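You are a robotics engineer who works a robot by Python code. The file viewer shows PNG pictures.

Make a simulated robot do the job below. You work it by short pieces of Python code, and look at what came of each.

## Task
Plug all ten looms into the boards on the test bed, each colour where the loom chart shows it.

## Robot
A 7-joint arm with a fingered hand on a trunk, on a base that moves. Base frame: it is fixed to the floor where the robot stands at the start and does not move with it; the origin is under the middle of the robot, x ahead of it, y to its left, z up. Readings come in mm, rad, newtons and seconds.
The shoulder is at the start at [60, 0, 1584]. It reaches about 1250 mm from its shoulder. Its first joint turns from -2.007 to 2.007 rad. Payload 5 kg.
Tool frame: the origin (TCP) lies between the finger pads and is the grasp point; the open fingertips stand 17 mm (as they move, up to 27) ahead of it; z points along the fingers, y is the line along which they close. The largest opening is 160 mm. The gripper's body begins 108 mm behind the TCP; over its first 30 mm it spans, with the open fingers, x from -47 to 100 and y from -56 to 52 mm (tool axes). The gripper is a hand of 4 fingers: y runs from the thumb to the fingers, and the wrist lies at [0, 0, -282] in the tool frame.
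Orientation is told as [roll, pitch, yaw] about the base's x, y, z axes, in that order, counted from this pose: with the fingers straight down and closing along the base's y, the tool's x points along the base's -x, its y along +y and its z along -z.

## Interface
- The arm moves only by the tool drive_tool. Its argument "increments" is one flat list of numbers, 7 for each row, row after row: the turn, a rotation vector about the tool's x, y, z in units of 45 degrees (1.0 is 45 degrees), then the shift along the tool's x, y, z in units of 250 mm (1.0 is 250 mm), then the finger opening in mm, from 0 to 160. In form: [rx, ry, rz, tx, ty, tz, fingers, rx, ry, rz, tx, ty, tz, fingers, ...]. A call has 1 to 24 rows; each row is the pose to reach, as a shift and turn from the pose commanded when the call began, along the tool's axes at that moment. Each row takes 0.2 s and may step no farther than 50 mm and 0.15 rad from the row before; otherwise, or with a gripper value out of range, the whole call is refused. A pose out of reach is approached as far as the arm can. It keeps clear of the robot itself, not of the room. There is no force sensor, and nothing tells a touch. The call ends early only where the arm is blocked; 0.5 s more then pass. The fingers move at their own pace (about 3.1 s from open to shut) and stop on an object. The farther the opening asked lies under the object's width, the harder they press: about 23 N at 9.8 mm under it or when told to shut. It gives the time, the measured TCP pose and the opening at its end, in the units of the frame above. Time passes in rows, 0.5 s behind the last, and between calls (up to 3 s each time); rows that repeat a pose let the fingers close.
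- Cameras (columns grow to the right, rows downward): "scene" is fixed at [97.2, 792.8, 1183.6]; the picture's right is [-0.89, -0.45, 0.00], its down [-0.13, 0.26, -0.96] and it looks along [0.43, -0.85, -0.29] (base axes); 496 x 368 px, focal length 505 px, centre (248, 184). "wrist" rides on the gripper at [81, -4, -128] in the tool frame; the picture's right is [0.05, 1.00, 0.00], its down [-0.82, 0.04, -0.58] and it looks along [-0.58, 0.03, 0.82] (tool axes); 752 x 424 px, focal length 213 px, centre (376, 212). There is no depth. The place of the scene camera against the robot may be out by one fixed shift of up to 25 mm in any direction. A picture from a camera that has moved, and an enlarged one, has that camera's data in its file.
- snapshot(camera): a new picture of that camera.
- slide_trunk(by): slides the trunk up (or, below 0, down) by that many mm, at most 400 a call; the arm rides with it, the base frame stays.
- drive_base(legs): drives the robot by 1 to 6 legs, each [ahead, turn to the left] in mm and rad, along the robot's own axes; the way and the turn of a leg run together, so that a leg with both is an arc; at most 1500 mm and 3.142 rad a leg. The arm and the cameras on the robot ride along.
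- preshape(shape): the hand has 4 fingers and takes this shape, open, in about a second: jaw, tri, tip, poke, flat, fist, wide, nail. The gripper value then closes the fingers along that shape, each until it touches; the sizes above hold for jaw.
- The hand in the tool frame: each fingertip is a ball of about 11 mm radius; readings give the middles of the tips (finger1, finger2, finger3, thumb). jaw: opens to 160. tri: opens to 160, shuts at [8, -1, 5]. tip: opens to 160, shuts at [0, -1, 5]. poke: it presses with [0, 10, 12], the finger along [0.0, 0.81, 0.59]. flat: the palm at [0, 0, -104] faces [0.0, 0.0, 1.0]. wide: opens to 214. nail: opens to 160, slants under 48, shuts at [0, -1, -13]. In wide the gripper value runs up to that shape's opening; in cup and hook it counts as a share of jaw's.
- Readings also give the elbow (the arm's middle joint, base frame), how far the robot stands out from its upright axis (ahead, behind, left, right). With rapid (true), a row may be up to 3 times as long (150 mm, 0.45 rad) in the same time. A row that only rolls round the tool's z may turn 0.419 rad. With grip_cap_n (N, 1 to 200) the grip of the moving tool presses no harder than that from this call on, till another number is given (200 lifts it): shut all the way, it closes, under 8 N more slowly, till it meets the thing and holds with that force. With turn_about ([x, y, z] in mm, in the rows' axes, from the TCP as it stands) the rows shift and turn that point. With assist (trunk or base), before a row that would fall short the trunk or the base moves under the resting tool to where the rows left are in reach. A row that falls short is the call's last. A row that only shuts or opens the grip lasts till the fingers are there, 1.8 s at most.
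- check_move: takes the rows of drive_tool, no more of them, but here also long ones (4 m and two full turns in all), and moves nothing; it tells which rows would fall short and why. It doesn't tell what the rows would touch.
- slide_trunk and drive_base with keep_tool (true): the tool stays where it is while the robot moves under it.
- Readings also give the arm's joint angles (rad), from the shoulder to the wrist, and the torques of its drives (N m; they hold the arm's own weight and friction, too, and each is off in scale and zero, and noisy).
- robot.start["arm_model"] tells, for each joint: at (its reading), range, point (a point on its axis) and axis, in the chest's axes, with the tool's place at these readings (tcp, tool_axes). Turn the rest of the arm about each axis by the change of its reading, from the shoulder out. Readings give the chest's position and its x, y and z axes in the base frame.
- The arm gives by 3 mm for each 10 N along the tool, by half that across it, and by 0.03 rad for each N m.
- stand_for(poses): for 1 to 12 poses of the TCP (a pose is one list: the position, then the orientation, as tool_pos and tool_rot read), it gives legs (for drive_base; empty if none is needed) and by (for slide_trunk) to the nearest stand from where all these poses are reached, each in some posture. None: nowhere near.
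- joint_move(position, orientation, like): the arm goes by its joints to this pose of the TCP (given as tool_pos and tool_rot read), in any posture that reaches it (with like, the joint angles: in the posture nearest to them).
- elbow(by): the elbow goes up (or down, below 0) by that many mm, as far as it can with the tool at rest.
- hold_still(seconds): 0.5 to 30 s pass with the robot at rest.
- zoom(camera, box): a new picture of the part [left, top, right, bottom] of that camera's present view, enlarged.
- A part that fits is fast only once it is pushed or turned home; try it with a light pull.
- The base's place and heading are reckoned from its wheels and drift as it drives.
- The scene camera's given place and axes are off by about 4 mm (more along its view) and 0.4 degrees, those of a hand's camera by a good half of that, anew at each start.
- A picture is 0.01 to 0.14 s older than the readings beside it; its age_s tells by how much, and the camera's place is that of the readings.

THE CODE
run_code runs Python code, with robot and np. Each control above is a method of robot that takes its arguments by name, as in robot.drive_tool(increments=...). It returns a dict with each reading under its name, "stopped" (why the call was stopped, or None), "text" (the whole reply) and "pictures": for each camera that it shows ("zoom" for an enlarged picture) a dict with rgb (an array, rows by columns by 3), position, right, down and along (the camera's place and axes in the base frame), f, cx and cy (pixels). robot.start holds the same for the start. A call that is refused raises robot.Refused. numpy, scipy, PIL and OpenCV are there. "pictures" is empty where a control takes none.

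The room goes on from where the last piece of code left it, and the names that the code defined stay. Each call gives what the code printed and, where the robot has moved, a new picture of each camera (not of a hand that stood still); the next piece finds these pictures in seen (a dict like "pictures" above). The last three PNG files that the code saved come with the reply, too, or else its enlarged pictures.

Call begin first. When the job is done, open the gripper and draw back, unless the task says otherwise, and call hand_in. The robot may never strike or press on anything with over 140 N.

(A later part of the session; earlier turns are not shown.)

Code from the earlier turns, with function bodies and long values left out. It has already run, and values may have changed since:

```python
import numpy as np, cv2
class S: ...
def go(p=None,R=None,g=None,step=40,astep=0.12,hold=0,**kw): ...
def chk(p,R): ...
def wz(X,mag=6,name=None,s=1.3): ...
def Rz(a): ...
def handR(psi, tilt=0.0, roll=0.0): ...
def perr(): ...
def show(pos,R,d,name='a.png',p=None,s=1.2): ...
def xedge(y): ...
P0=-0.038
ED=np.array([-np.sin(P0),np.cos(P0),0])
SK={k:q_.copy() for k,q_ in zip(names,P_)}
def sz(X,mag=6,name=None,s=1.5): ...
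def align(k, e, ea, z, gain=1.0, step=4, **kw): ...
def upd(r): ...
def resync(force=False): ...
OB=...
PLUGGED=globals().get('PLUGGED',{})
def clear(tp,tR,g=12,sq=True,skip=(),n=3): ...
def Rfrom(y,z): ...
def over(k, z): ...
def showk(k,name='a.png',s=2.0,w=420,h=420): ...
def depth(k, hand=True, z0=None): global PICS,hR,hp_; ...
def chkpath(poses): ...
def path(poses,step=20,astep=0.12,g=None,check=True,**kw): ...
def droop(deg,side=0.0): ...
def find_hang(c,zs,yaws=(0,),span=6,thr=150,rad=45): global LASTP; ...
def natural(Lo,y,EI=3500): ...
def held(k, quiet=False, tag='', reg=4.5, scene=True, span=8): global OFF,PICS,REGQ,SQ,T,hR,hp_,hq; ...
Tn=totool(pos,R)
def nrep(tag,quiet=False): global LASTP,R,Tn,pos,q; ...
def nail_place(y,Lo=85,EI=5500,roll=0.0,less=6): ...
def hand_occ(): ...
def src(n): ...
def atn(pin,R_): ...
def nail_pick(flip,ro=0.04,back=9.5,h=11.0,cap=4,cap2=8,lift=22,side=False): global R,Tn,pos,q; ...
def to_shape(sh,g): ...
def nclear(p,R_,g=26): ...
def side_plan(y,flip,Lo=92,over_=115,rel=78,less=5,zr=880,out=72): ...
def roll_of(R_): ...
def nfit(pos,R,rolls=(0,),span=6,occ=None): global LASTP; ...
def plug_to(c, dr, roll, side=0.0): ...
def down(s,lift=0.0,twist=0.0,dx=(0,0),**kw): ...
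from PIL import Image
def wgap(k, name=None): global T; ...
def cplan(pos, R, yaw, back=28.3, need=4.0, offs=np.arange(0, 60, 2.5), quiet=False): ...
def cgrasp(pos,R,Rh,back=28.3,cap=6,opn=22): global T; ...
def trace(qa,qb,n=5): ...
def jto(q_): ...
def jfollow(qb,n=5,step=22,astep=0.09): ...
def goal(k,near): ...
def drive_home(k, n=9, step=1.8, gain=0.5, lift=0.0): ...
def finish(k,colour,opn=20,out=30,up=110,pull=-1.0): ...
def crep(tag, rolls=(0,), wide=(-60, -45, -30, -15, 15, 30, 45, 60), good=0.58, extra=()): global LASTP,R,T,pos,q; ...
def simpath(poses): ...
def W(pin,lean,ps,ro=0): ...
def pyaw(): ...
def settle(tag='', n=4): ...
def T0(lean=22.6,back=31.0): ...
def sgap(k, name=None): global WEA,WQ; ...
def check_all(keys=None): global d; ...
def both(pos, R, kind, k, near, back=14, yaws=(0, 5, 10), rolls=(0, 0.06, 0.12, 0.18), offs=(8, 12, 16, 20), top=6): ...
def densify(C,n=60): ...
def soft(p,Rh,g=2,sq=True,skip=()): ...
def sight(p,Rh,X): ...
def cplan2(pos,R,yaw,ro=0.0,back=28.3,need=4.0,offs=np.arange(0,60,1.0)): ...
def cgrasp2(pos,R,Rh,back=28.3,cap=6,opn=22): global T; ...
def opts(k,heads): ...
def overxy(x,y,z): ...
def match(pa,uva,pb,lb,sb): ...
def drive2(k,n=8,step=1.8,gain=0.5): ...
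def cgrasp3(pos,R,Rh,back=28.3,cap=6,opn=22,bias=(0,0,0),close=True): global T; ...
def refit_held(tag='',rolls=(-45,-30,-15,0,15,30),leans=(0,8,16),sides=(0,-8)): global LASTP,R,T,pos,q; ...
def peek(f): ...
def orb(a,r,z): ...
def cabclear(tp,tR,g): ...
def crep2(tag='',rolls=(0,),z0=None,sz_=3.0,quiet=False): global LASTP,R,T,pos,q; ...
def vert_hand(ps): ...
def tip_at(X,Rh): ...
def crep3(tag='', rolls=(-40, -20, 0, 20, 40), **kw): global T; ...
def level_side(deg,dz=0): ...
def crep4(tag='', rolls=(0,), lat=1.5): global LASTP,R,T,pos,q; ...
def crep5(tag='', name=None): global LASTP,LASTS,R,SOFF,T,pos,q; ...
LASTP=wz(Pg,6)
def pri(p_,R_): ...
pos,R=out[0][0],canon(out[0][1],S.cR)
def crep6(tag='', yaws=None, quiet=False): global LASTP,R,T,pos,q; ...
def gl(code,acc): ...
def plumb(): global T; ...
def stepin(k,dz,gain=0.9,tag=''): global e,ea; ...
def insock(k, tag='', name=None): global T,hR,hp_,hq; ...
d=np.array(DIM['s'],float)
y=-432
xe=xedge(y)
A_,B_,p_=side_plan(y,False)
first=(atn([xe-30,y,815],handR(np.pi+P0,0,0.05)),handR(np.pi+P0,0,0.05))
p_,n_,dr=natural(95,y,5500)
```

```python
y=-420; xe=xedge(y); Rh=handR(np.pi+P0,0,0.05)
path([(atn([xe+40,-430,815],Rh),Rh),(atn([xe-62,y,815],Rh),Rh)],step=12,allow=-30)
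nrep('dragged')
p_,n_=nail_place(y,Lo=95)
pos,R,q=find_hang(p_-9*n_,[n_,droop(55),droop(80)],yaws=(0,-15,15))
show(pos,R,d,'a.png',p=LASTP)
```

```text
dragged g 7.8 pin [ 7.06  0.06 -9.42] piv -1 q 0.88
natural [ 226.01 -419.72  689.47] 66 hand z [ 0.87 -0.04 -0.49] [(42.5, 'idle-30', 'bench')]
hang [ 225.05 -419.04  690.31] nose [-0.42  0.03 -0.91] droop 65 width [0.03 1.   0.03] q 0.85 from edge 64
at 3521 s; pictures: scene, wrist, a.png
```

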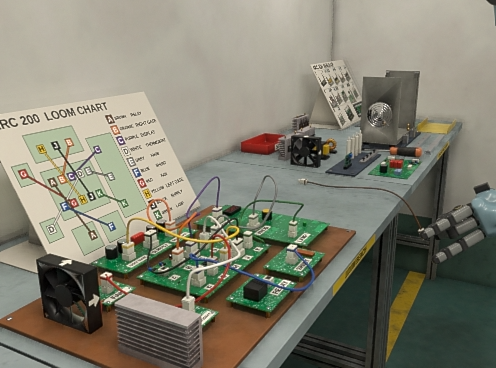

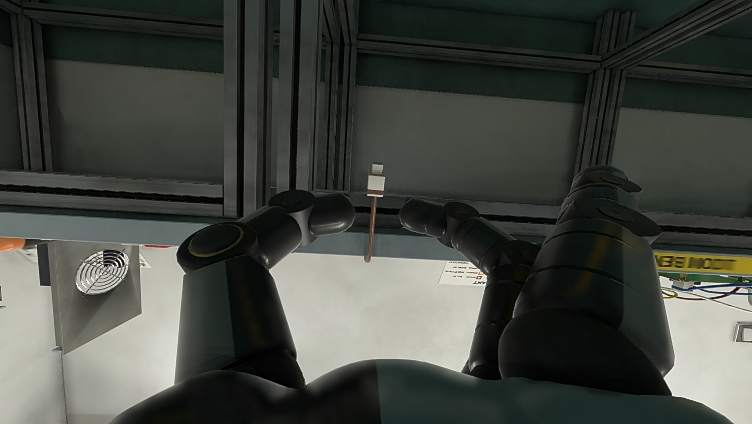

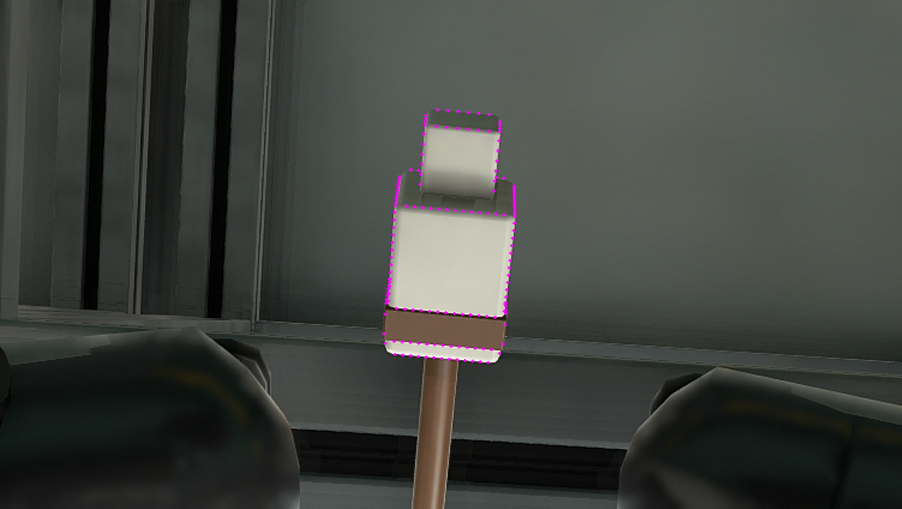

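```python
path([W([xe-130,y,760],30,178),W([xe-150,y,850],14,178)],allow=-10)
to_shape('tip',22)
path([W([xe-125,y,780],8,178),W([xe-98,y,725],6,178)])
pos,R,q=nfit(pos,R,occ=hand_occ())
for yaw in (0,10,15,20,30):
    for ro in (0,0.08): cplan2(pos,R,yaw,ro,back=27.7,need=4.0)
show(pos,R,d,'a.png',p=LASTP)
```

```text
resync [ 2.9   0.07 -2.3 ] [-4.19 -7.45 -4.13]
plug [ 226.17 -421.76  690.19] nose [-0.39  0.02 -0.92] roll 178 q 0.81
plan: yaw 0 off 19.0 (4.9, 'idle-30', 'bench') heading 179 z [-0.07  0.02 -1.  ]
plan: yaw 0 off 20.0 (4.4, 'idle-30', 'bench') heading 177 z [-0.05  0.1  -0.99]
plan: yaw 10 off 11.0 (5.1, 'idle-30', 'bench') heading 188 z [-0.21  0.06 -0.98]
plan: yaw 10 off 12.0 (4.8, 'idle-30', 'bench') heading 187 z [-0.21  0.14 -0.97]
plan: yaw 15 off 10.0 (4.3, 'th', 'bench') heading 193 z [-0.23  0.07 -0.97]
plan: yaw 15 off 11.0 (5.0, 'th', 'bench') heading 191 z [-0.23  0.15 -0.96]
plan: yaw 20 off 14.0 (4.7, 'th', 'bench') heading 198 z [-0.17  0.11 -0.98]
plan: yaw 20 off 14.0 (4.2, 'th', 'bench') heading 196 z [-0.19  0.18 -0.96]
plan: yaw 30 off 24.0 (4.4, 'th', 'bench') heading 207 z [-0.03  0.22 -0.97]
plan: yaw 30 off 24.0 (4.4, 'th', 'bench') heading 206 z [-0.06  0.29 -0.96]
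at 3531 s; pictures: scene, wrist, a.png
```

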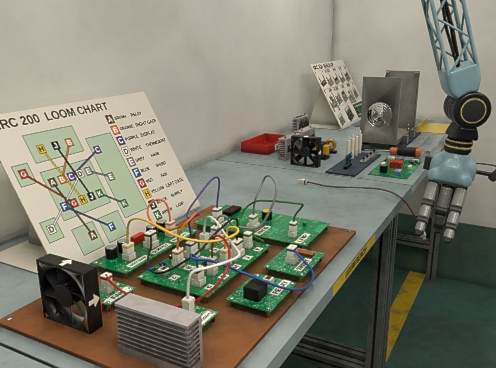

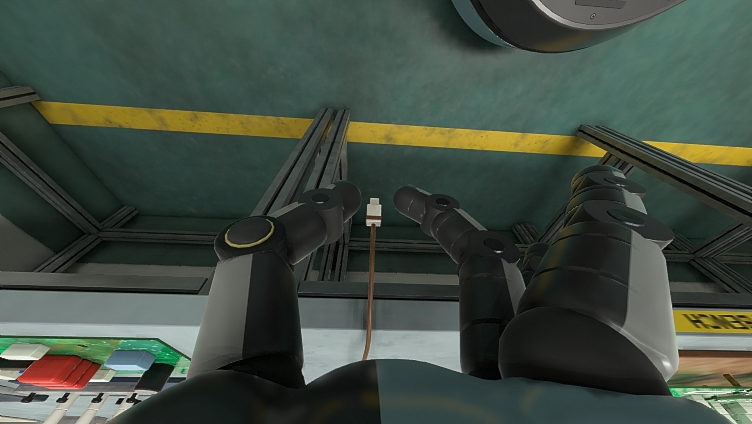

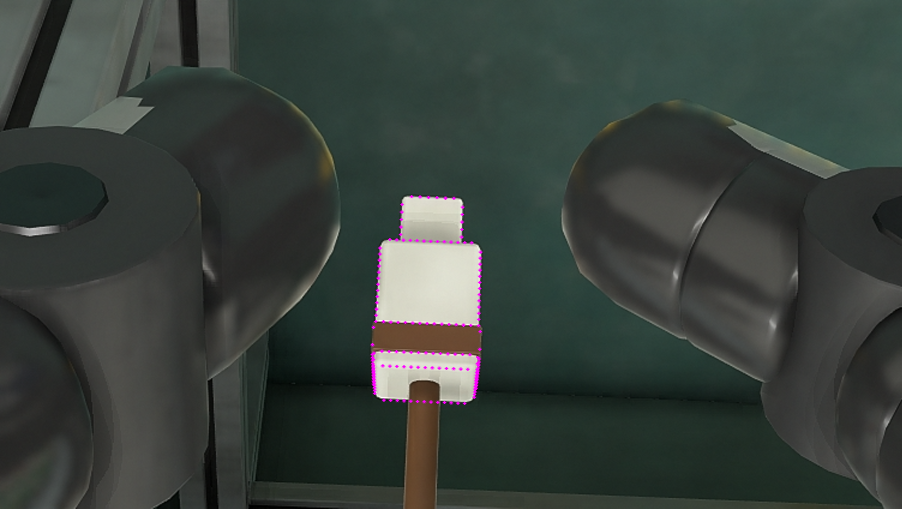

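```python
Rc=cplan2(pos,R,4,0.0,back=27.7,need=4.0)
cgrasp3(pos,R,Rc,back=27.7,cap=6,close=True)
show(pos,R,d,'a.png',p=LASTP)
```

```text
plan: yaw 4 off 15.0 (4.1, 'idle-30', 'bench') heading 183 z [-0.14  0.04 -0.99]
plug [ 228.69 -421.11  689.52] nose [-0.4   0.02 -0.92] width [0.02 1.   0.02] q 0.83
around [  0.06   1.42 -28.68] 0.83
around [  0.17   0.13 -27.29] 0.89
closed g 0.0 pin [ -1.02   0.71 -29.2 ] lean 13.4 side 3.0 yaw -2.1 q 0.68 idle 104.0 104.2
at 3541 s; pictures: scene, wrist, a.png
```

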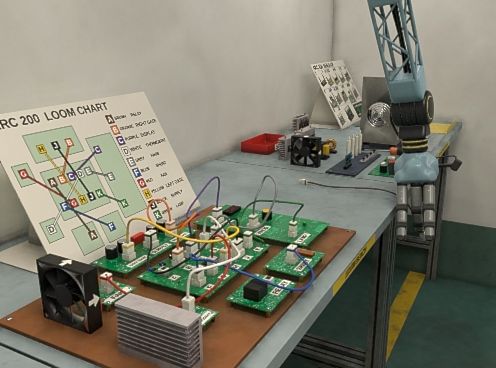

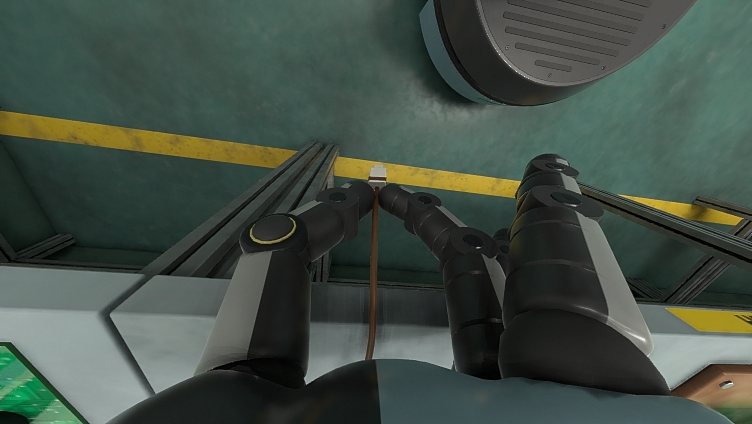

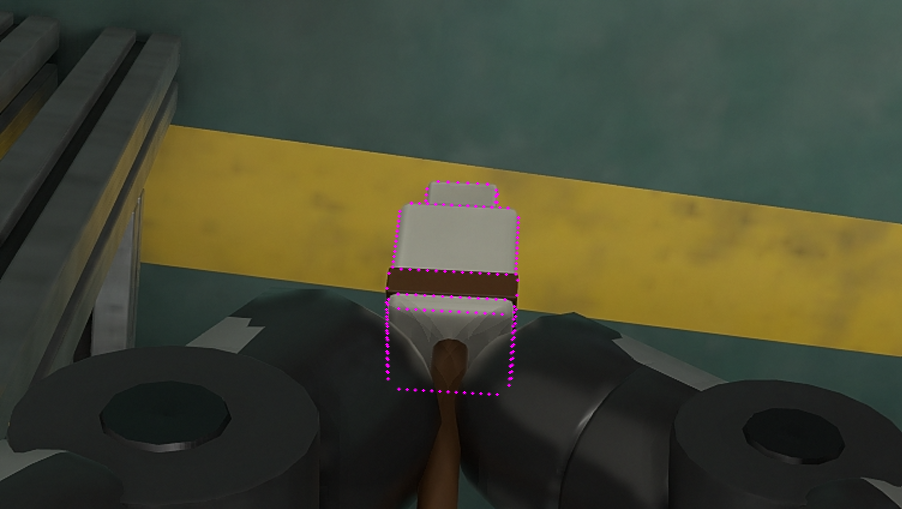

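```python
go(g=0,hold=2,grip_cap_n=11,quiet=True)
lift=[W([216,y,770],6,181),W([240,y,900],8,181),W([340,y,1070],12,181),W([380,y,1140],12,184)]
carry=[W([360,-220,1160],12,215),W([325,-140,1160],12,250),W([305,-40,1160],12,285),W([300,70,1150],12,320),W([300,160,1120],13,355),W([310,165,935],13,357),W([386,161,900],14,357)]
simpath(lift+carry)
path(lift[:2],step=14); crep('lift1')
path(lift[2:],step=16); settle('lifted')
show(pos,R,d,'a.png',p=LASTP)
```

```text
[ 216. -420.  770.] [ 0.51  1.31 -0.46  1.94 -1.27 -0.53 -0.97] 
   [ 240. -420.  900.] [ 0.49  1.04 -0.48  2.07 -1.53 -0.51 -0.78] 
   [ 340. -420. 1070.] [ 0.38  0.75 -0.53  2.02 -2.05 -0.57 -0.2 ] 
   [ 380. -420. 1140.] [ 0.33  0.66 -0.55  1.94 -2.28 -0.66  0.02] 
   [ 360. -220. 1160.] [ 0.09  0.46 -0.51  2.22 -2.33 -0.58 -0.3 ] 
   [ 325. -140. 1160.] [ 0.01  0.41 -0.48  2.3  -2.43 -0.63 -0.73] 
   [ 305.  -40. 1160.] [-0.17  0.38 -0.43  2.34 -2.56 -0.65 -1.02] 
   [ 300.   70. 1150.] [-0.4   0.41 -0.37  2.31 -2.67 -0.67 -1.25] 
   [ 300.  160. 1120.] [-0.59  0.52 -0.32  2.22 -2.76 -0.69 -1.53] 
   [310. 165. 935.] [-0.54  0.91 -0.25  2.12 -2.42 -0.45 -1.86] 
   [386. 161. 900.] [-0.5   1.03 -0.27  1.9  -2.51 -0.56 -1.79] 
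lift1 g 0.0 pin [ -0.67   0.9  -29.41] lean 14.2 side 2.2 yaw -0.6 q 0.84 idle 100.9 99.3
lifted g 0.0 pin [ -0.89   1.   -29.14] lean 14.7 side 2.5 yaw 1.1 q 0.80 idle 100.9 99.3 | world 4.9
at 3552 s; pictures: scene, wrist, a.png
```

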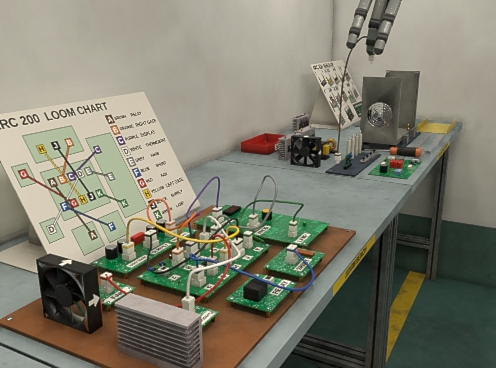

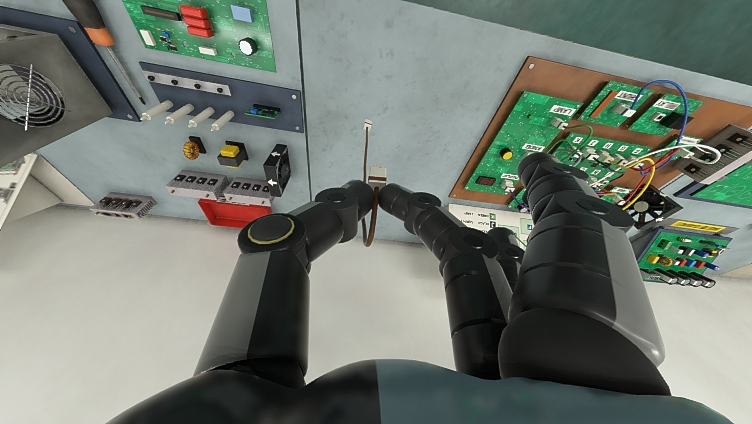

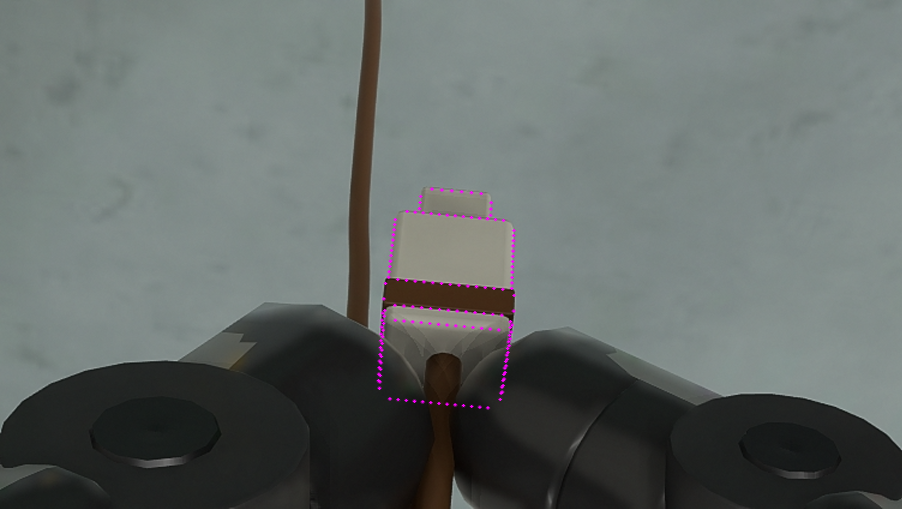

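```python
path(carry[:5],step=22,astep=0.09)
upd(robot.hold_still(seconds=1.5)); crep('carried')
path([W([300,165,1020],13,357),W([310,165,935],13,357)],step=16)
upd(robot.hold_still(seconds=1.0)); crep('front')
opts('RELAY',[0])
sz(np.array([330,165,850.]),2.0,'b.png')
```

```text
carried g 0.0 pin [ -1.07   0.98 -29.13] lean 16.2 side 3.6 yaw -1.5 q 0.97 idle 94.8 94.5
front g 0.0 pin [ -0.94   0.93 -29.27] lean 16.7 side 3.4 yaw -0.9 q 0.93 idle 94.8 94.5
head -3 [(9.0, 'idle+30', 'SHUNTplug'), (9.9, 'thnail', 'cube'), (12.0, 'idle+30', 'SHUNT')] [(13, 'th', 'white'), (16, 'idle+30', 'blue'), (31, 'cam', 'black')] [[(16, 'yellow'), (42, 'blue')]]
at 3569 s; pictures: scene, wrist, b.png
```

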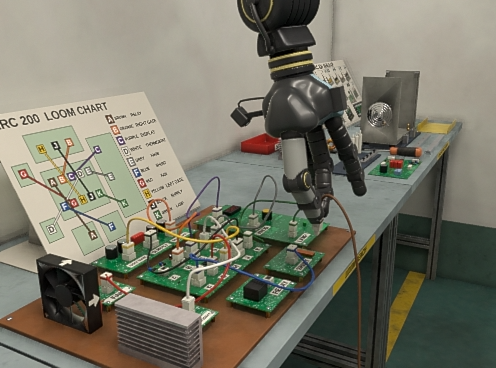

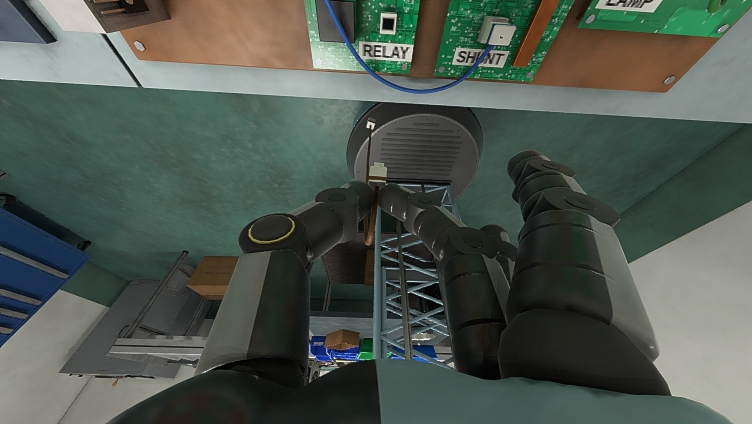

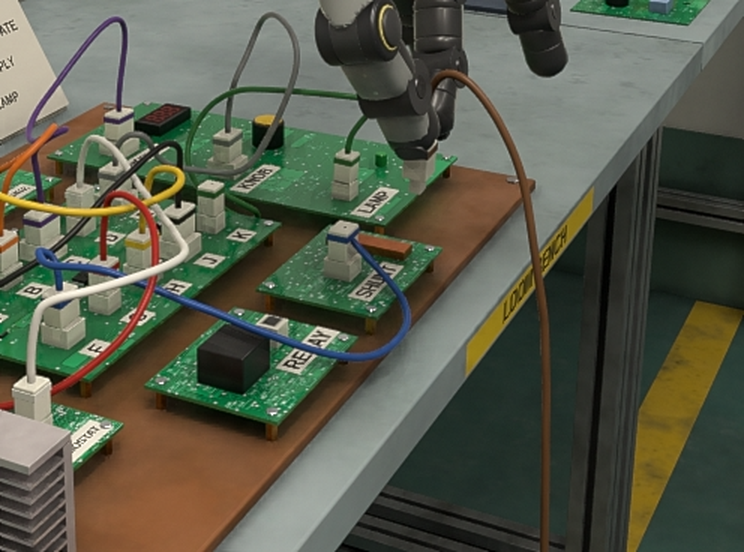

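```python
go(g=0,hold=4,grip_cap_n=3,quiet=True); crep('eased')
OFF=np.zeros(3)
p1=over('RELAY',70); p2=over('RELAY',25)
print(clear(*p2,g=2), soft(*p2))
path([p1,p2],step=10,astep=0.05); upd(robot.hold_still(seconds=1.0))
e,ea=held('RELAY',reg=6); showk('RELAY')
sz(np.array([370,150,850.]),2.5,'b.png')
```

```text
eased g 0.0 pin [ -0.9    0.72 -29.12] lean 17.3 side 4.4 yaw 0.1 q 0.95 idle 109.4 109.0
[(24.2, 'idle+30', 'SHUNTplug'), (38.5, 'idle+30', 'SHUNT'), (38.5, 'thnail', 'cube')] [(30, 'idle+30', 'blue'), (30, 'th', 'white'), (47, 'idle+30', 'black')]
 tip [-5.06  2.15 25.82] ang [0.4 0.  3.2] q 0.85 reg 13 22 dq 1.67 pin [ -0.95   0.6  -29.08] piv 73 OFF [ 4.96 -2.18 -0.77] g 0.0
at 3575 s; pictures: scene, wrist, a.png, b.png
```

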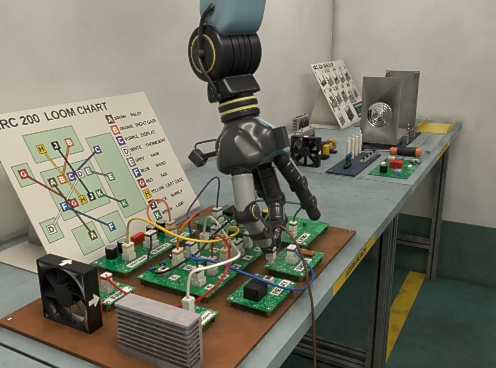

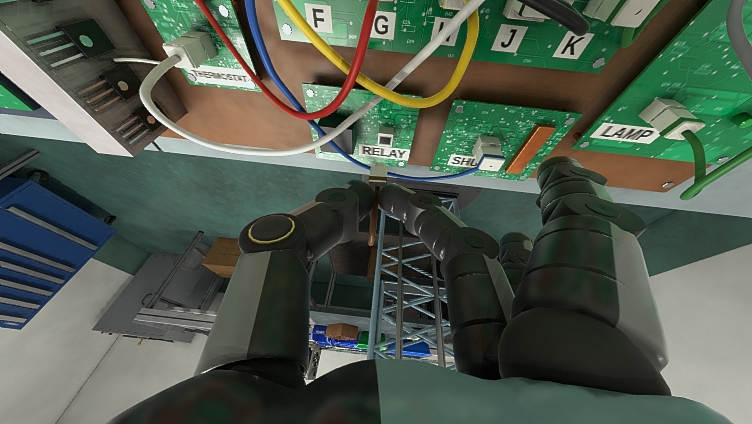

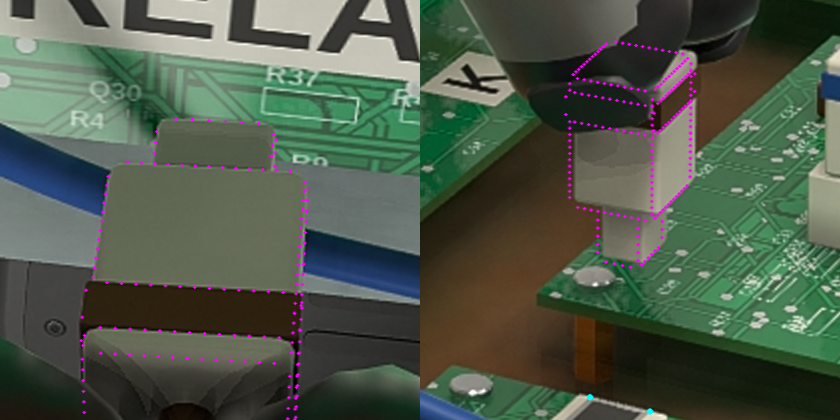

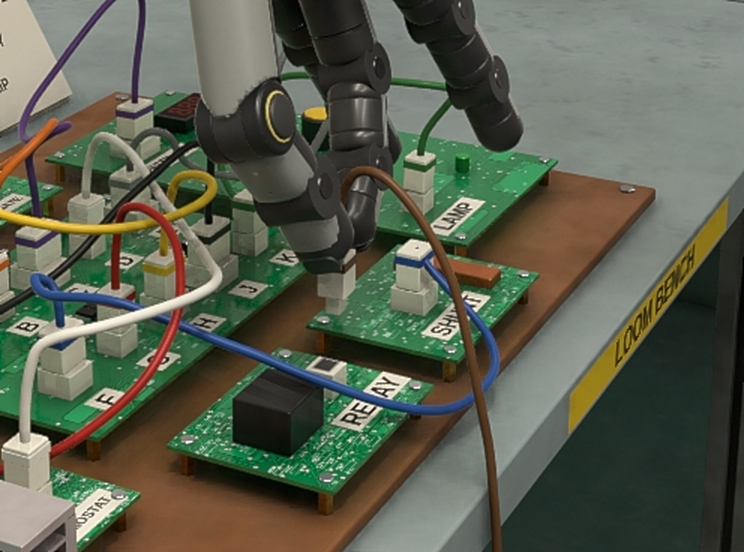

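```python
for z in (12,5,1.5):
    align('RELAY',e,ea,z,step=3); upd(robot.hold_still(seconds=0.6)); e,ea=held('RELAY',tag=str(z))
showk('RELAY')
sz(np.array([385,130,840.]),3.0,'b.png')
```

```text
12 tip [-0.19  0.9  12.49] ang [0.1 0.  0.6] q 0.95 reg 23 20 dq 2.29 pin [ -0.99   0.61 -29.09] piv 73 OFF [ 5.12 -2.99 -1.27] g 0.0
5 tip [-0.62  0.11  4.51] ang [ 0.  -0.1  0. ] q 0.89 reg 13 13 dq 2.46 pin [ -0.95   0.63 -29.14] piv 73 OFF [ 5.78 -3.09 -0.83] g 0.0
1.5 tip [ 0.46 -0.65  1.77] ang [-0.5 -0.2  0.9] q 0.86 reg 13 5 dq 2.43 pin [ -0.83   0.76 -29.27] piv 72 OFF [ 5.34 -2.59 -1.22] g 0.0
at 3581 s; pictures: scene, wrist, a.png, b.png
```

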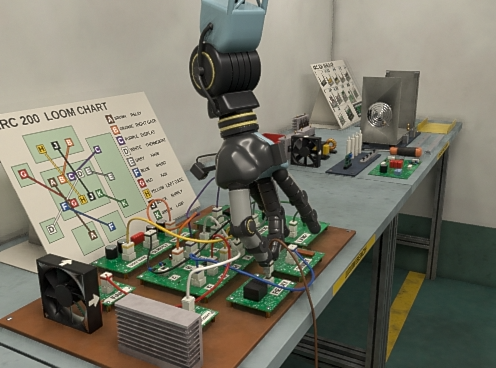

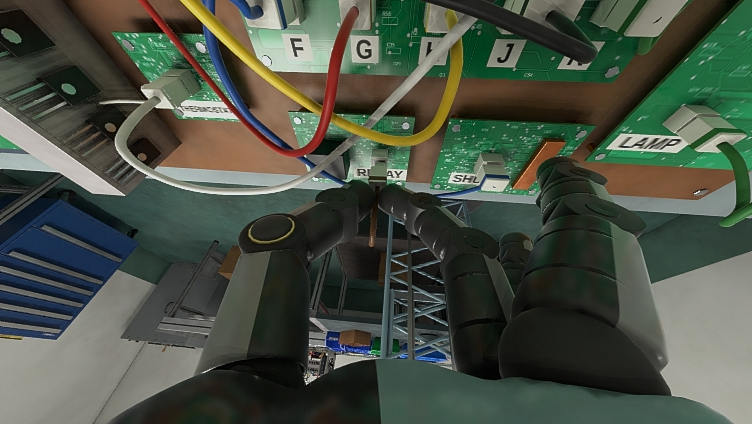

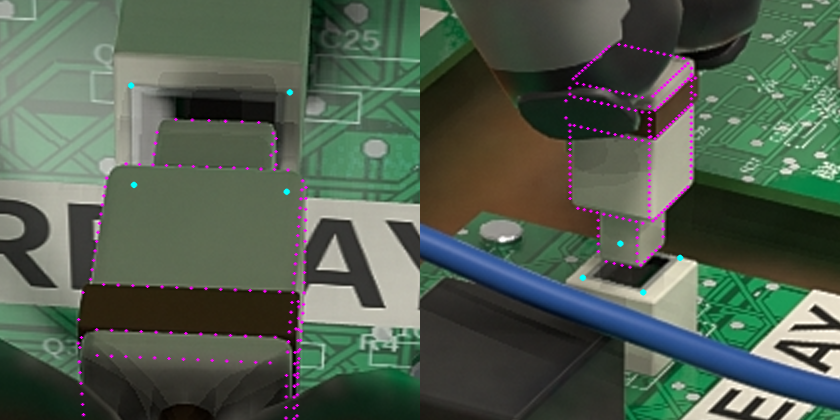

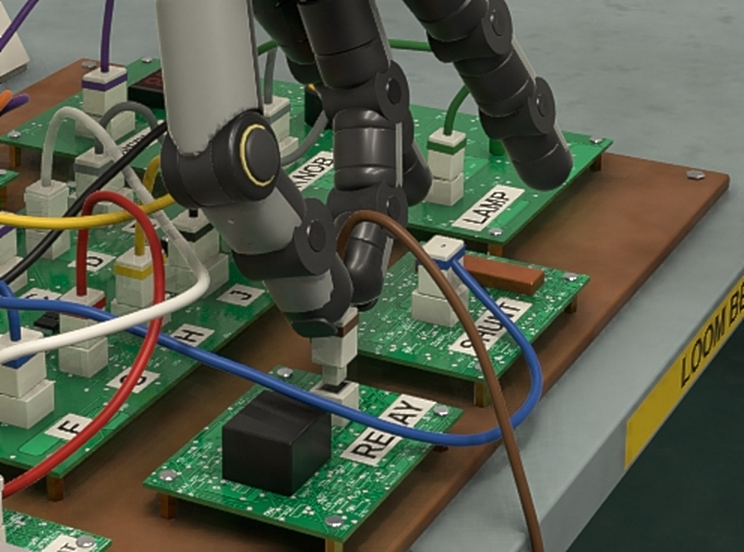

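```python
align('RELAY',e*np.array([0.6,0.7,1]),ea,e[2],gain=0.5,step=1.5); upd(robot.hold_still(seconds=0.5))
G0=perr()[0]
down(3.6); upd(robot.hold_still(seconds=0.4))
sgap('RELAY','a.png')
sz(SK['RELAY']+[0,0,15],6,'b.png')
```

```text
Traceback (most recent call last):
  File "code661", line 3, in <module>
    down(3.6); upd(robot.hold_still(seconds=0.4))
                   ~~~~~~~~~~~~~~~~^^^^^^^^^^^^^
Refused: 0.4 is not a number from 0.5 to 30
at 3583 s; pictures: scene, wrist
```

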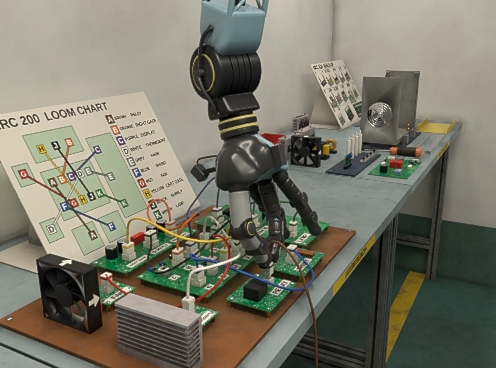

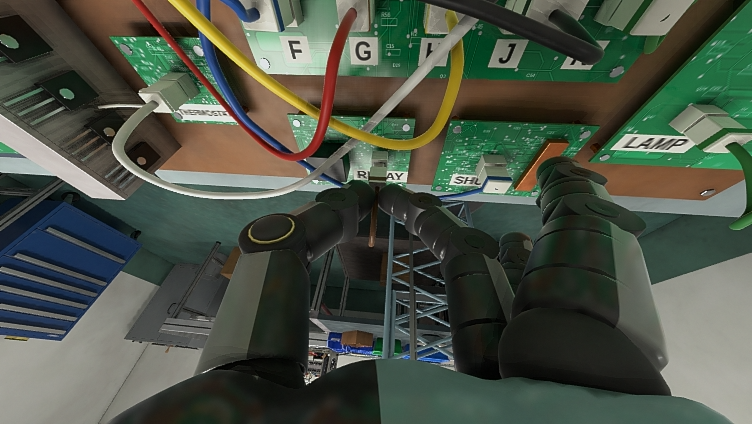

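```python
sgap('RELAY','a.png')
sz(SK['RELAY']+[0,0,15],6,'b.png')
```

```text
tip -0.5 c 1.76 (wrist -0.9) q 0.88 ang [ 1.2  0.5 -0.3] pin [ -0.78   0.63 -29.03] give [-0.99 -0.19  0.5 ]
at 3583 s; pictures: a.png, b.png
```

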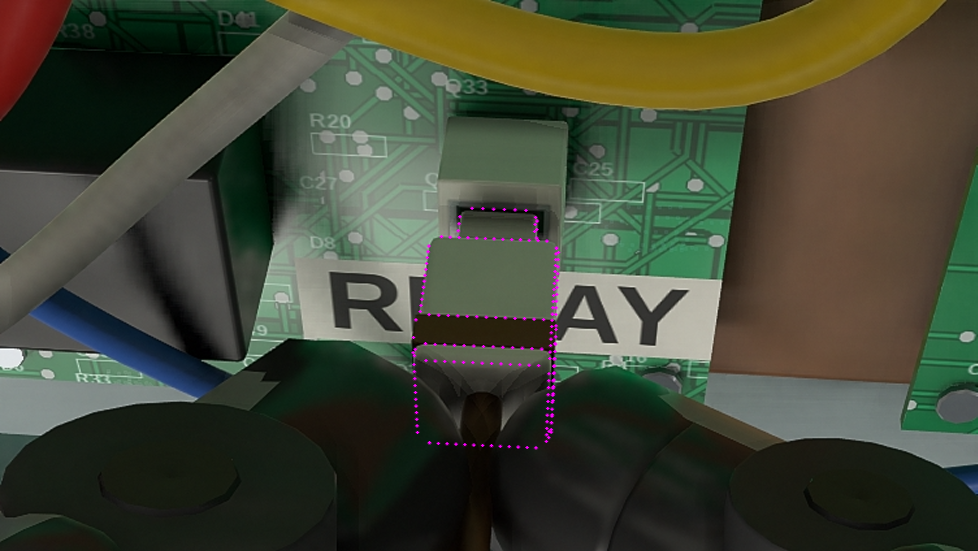

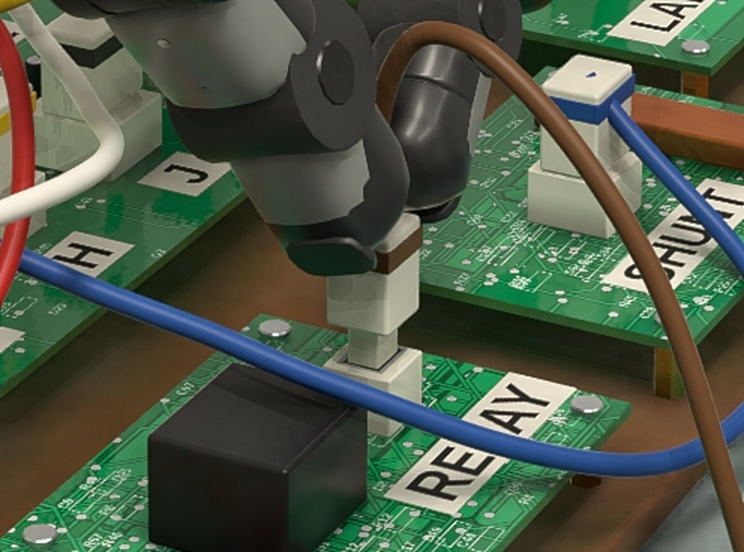

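```python
go(g=0,hold=3,grip_cap_n=6,quiet=True,contact=True)
drive2('RELAY',n=5,step=1.6)
sz(SK['RELAY']+[0,0,15],6,'b.png')
```

```text
tip -1.2 c 1.7 (wrist -1.8) q 0.90 ang [ 0.4  0.9 -0.2] pin [ -0.7    1.   -29.06] give [-0.94 -0.37  1.7 ]
  tip -2.5 c 1.57 (wrist -2.3) q 0.89 ang [-2.3  0.6 -0.5] pin [ -0.7    1.6  -28.94] give [-0.22  1.89  2.89]
  tip -3.0 c 1.61 (wrist -3.5) q 0.93 ang [ 1.  -0.1 -0.4] pin [ -0.7    1.18 -28.58] give [-1.93 -0.94  1.79]
  tip -3.5 c 1.57 (wrist -3.8) q 0.91 ang [ 0.5  1.  -0.6] pin [ -0.82   1.18 -28.37] give [-0.26  1.01  4.6 ]
  tip -6.5 c 2.05 (wrist -6.3) q 0.89 ang [-0.3  0.  -0.9] pin [ -0.7    1.31 -28.46] give [ 0.34 -0.75  3.9 ]
at 3588 s; pictures: scene, wrist, a.png, b.png
```

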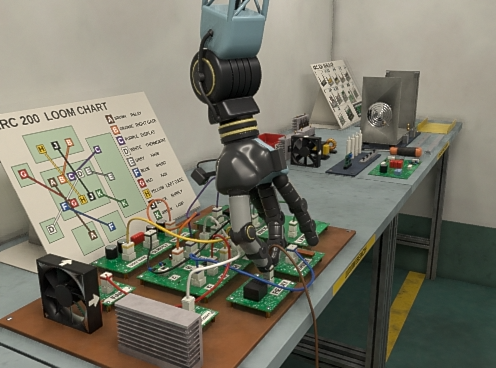

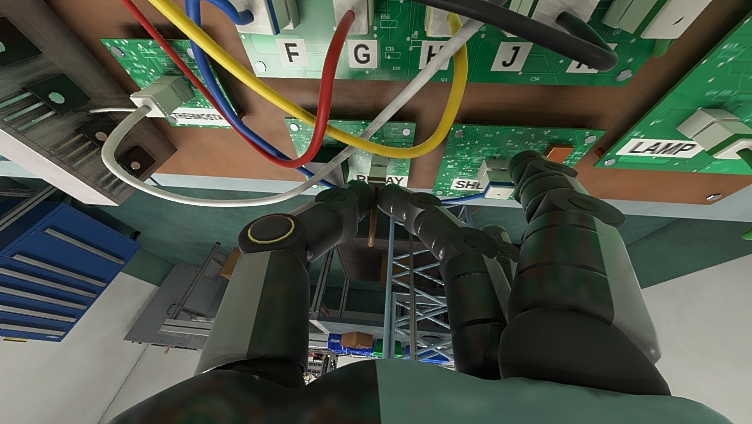

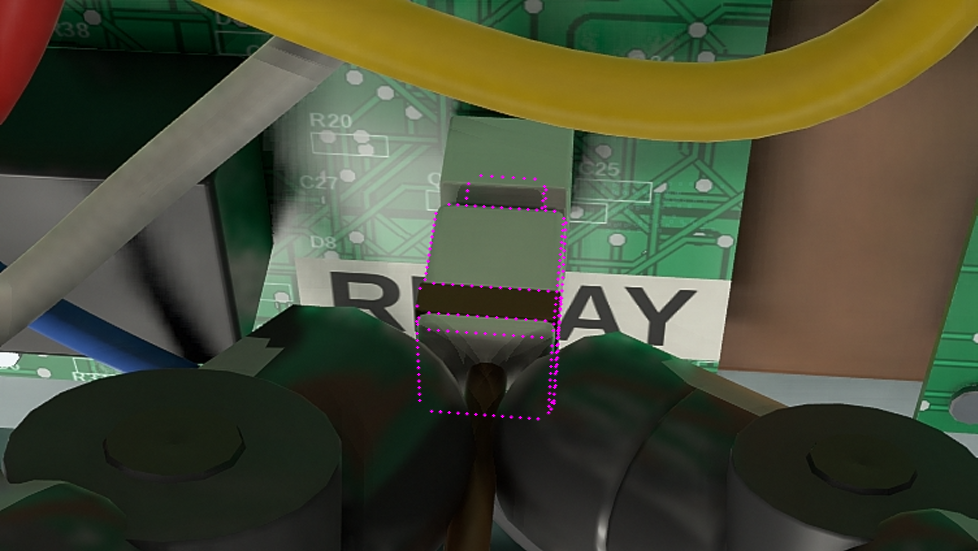

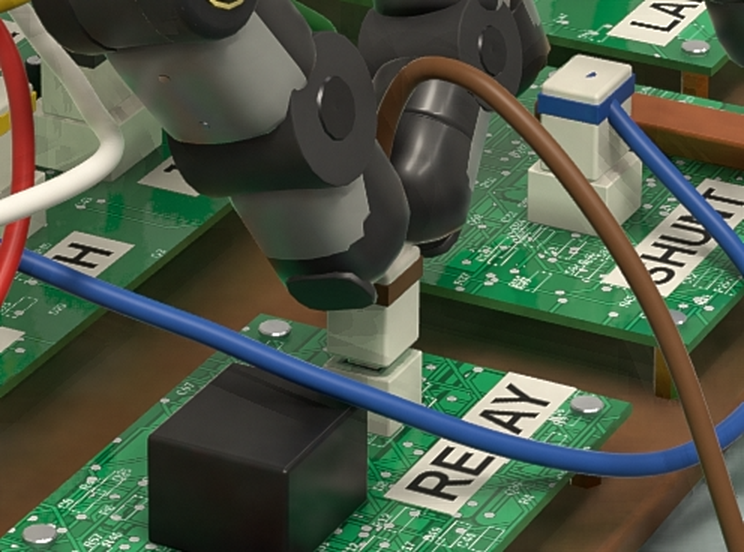

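```python
for i in range(3):
    down(1.3); z=sgap('RELAY','a.png')
    if (perr()[0]-G0)[2]>6: break
sz(SK['RELAY']+[0,0,15],6,'b.png')
```

```text
tip -8.8 c 2.31 (wrist -7.6) q 0.87 ang [-0.1 -0.8 -0.9] pin [ -0.91   1.21 -28.16] give [-0.65  0.26  3.29]
  tip -8.8 c 2.7 (wrist -8.1) q 0.90 ang [ 0.6  0.3 -1.2] pin [ -1.14   1.11 -27.91] give [ 0.95 -0.46  3.6 ]
  tip -9.0 c 2.8 (wrist -8.3) q 0.89 ang [ 0.1 -0.2 -1.3] pin [ -1.22   1.22 -27.56] give [ 0.65 -0.36  4.4 ]
at 3590 s; pictures: scene, wrist, a.png, b.png
```

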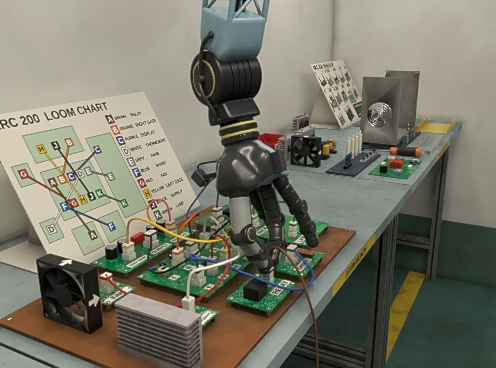

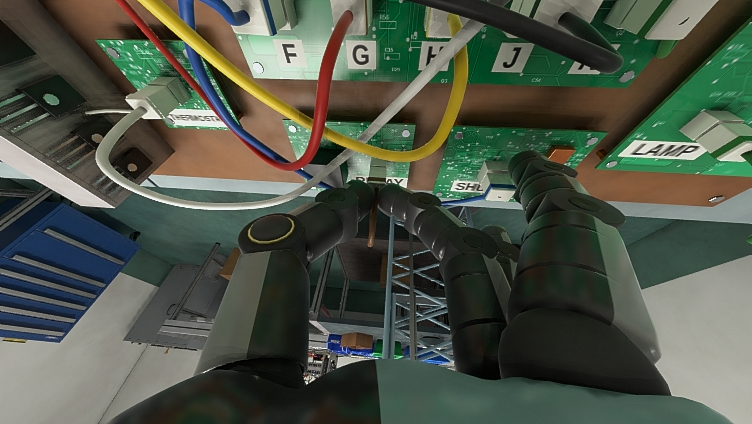

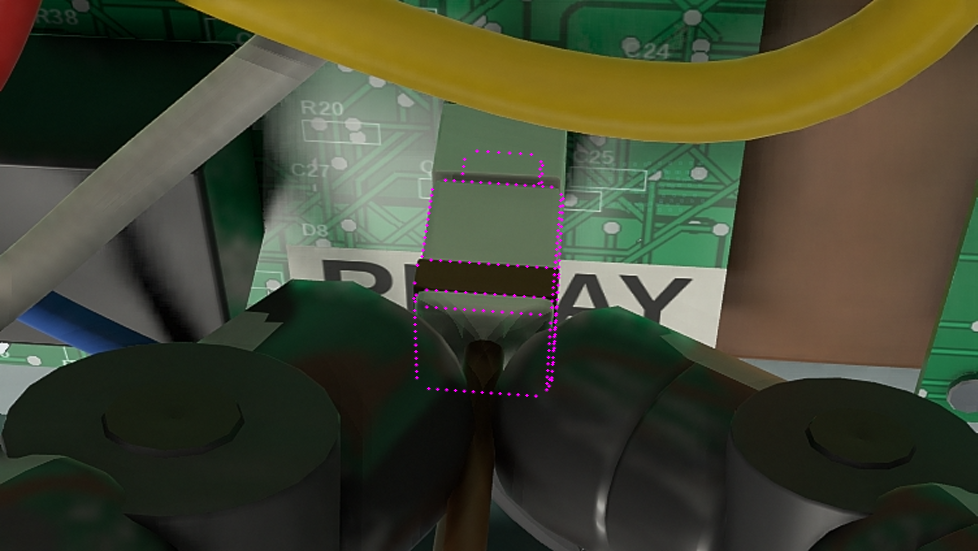

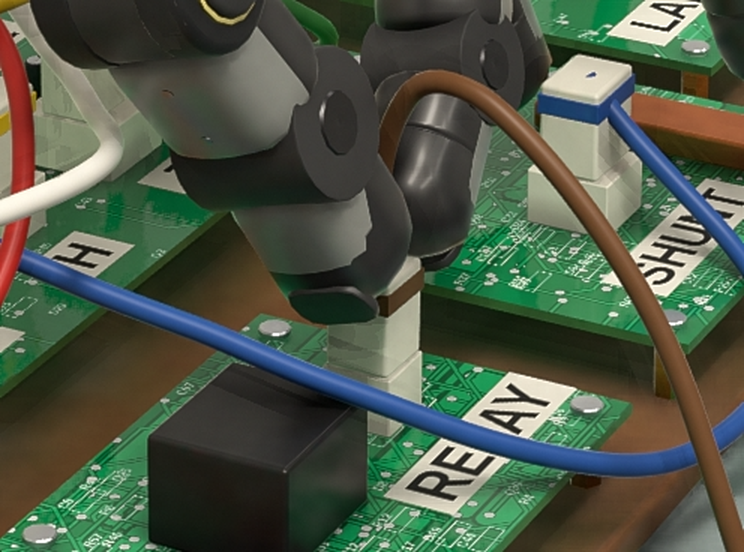

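```python
down(-6.3); sgap('RELAY')
down(1.5); go(g=12,hold=5,contact=True,quiet=True); PLUGGED['RELAY']='brown'; resync()
go(S.cp+[0,0,12.],S.cR,step=4,quiet=True)
print(depth('RELAY'))
sz(np.array([385,110,840.]),2.6,'b.png')
wz(np.array([385,80,830.]),2.2,'a.png')
```

```text
tip -8.8 c 2.08 (wrist -9.4) q 0.49 ang [-1.8 -7.5 -2.7] pin [ -1.22   1.22 -27.56] give [-0.96 -0.74  0.59]
resync [-3.94  2.3   2.96] [5.48 3.48 5.66]
(np.float64(-8.5), np.float64(2.09))
at 3595 s; pictures: scene, wrist, b.png, a.png
```

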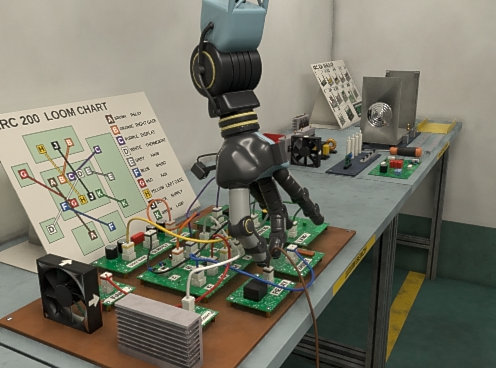

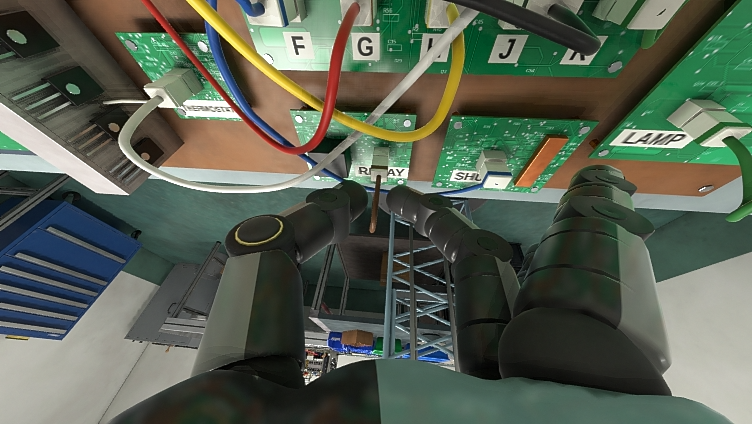

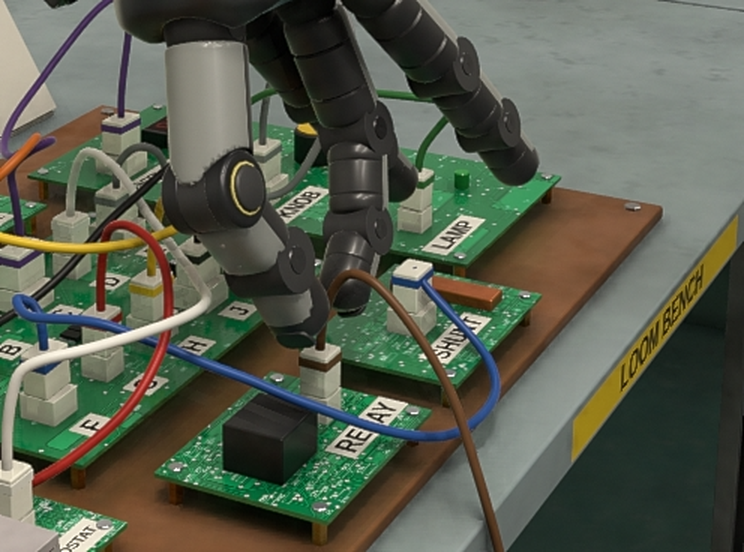

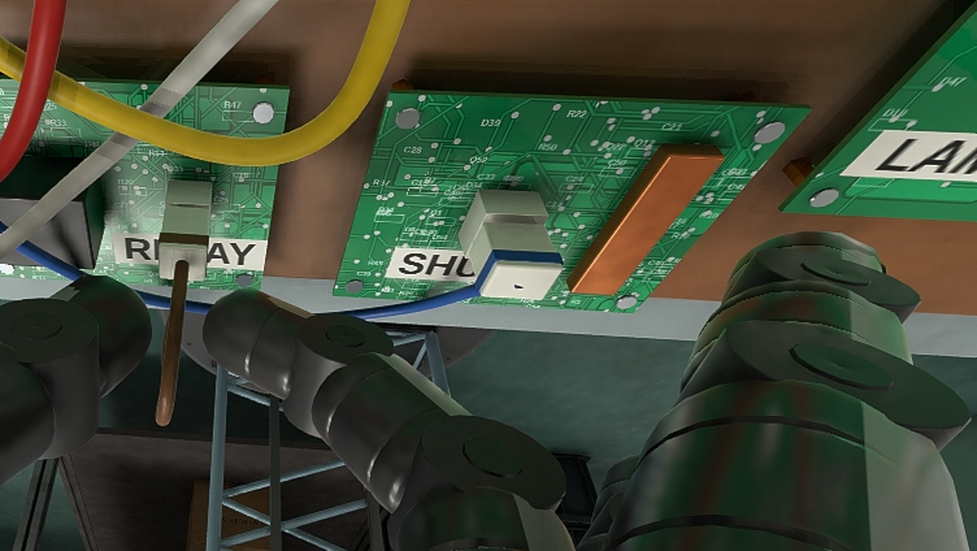

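```python
go(S.cp+[0,0,40.],S.cR,step=8,quiet=True)
go(S.cp+[0,0,70.],S.cR,step=14,quiet=True)
path([W([500,225,985],4,358)],step=20)
pA=wz(SK['A']+[0,0,0],6,'a.png',s=1.3)
pB=sz(SK['A']+[0,0,0],6,'b.png',s=1.5)
```

```text
at 3600 s; pictures: scene, wrist, a.png, b.png
```

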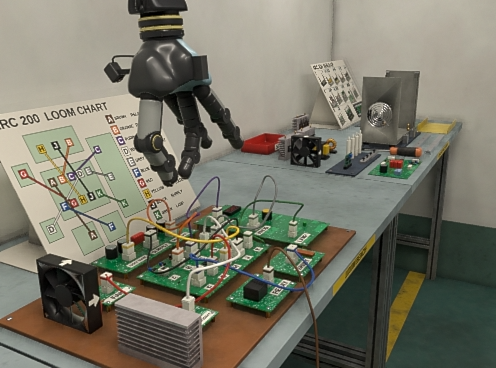

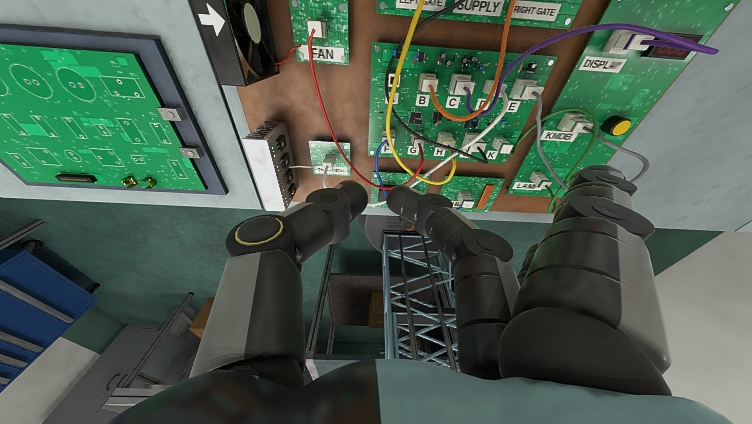

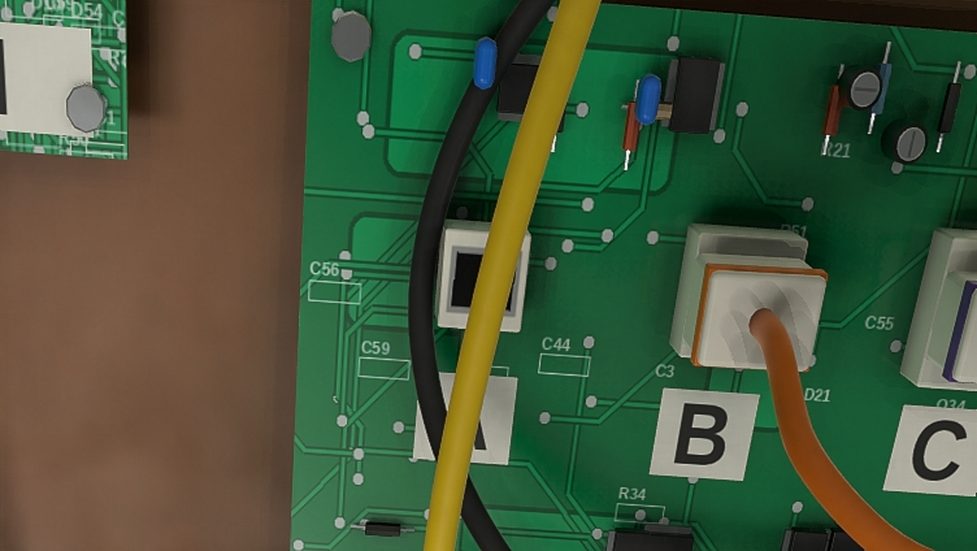

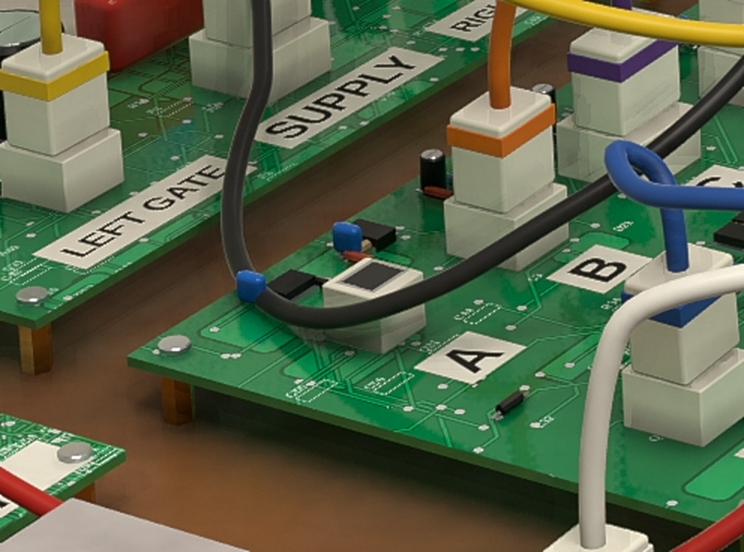

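```python
print(src('cmask')); print(src('proj')); print(src('wz'))
VW=[]
def grab(X,mag=2.0):
    p=wz(np.array(X,float),mag); VW.append(p); return p
Xc=[570,130,860]
grab(Xc)
for pin_,ps_ in (([500,130,1000],358),([470,40,1010],20),([560,200,1010],358)):
    path([W(pin_,4,ps_)],step=20); upd(robot.hold_still(seconds=0.5)); grab(Xc)
VS=sz(np.array(Xc,float),2.4,'b.png',s=1.6)
ims_=[cv2.resize(p['rgb'],(564,318)) for p in VW]
Image.fromarray(np.vstack([np.hstack(ims_[:2]),np.hstack(ims_[2:])])).save('a.png')
```

```text
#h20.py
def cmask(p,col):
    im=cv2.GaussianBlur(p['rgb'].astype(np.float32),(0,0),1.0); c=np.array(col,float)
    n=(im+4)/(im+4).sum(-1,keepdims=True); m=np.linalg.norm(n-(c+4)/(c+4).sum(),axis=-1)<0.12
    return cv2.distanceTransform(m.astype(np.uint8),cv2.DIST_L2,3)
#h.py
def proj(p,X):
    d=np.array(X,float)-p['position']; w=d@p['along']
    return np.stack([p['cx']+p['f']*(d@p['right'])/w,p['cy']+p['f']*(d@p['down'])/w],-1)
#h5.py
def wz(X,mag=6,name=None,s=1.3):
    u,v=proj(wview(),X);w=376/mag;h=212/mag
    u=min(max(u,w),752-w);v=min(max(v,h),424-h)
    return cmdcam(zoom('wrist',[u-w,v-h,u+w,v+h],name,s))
at 3607 s; pictures: scene, wrist, b.png, a.png
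```

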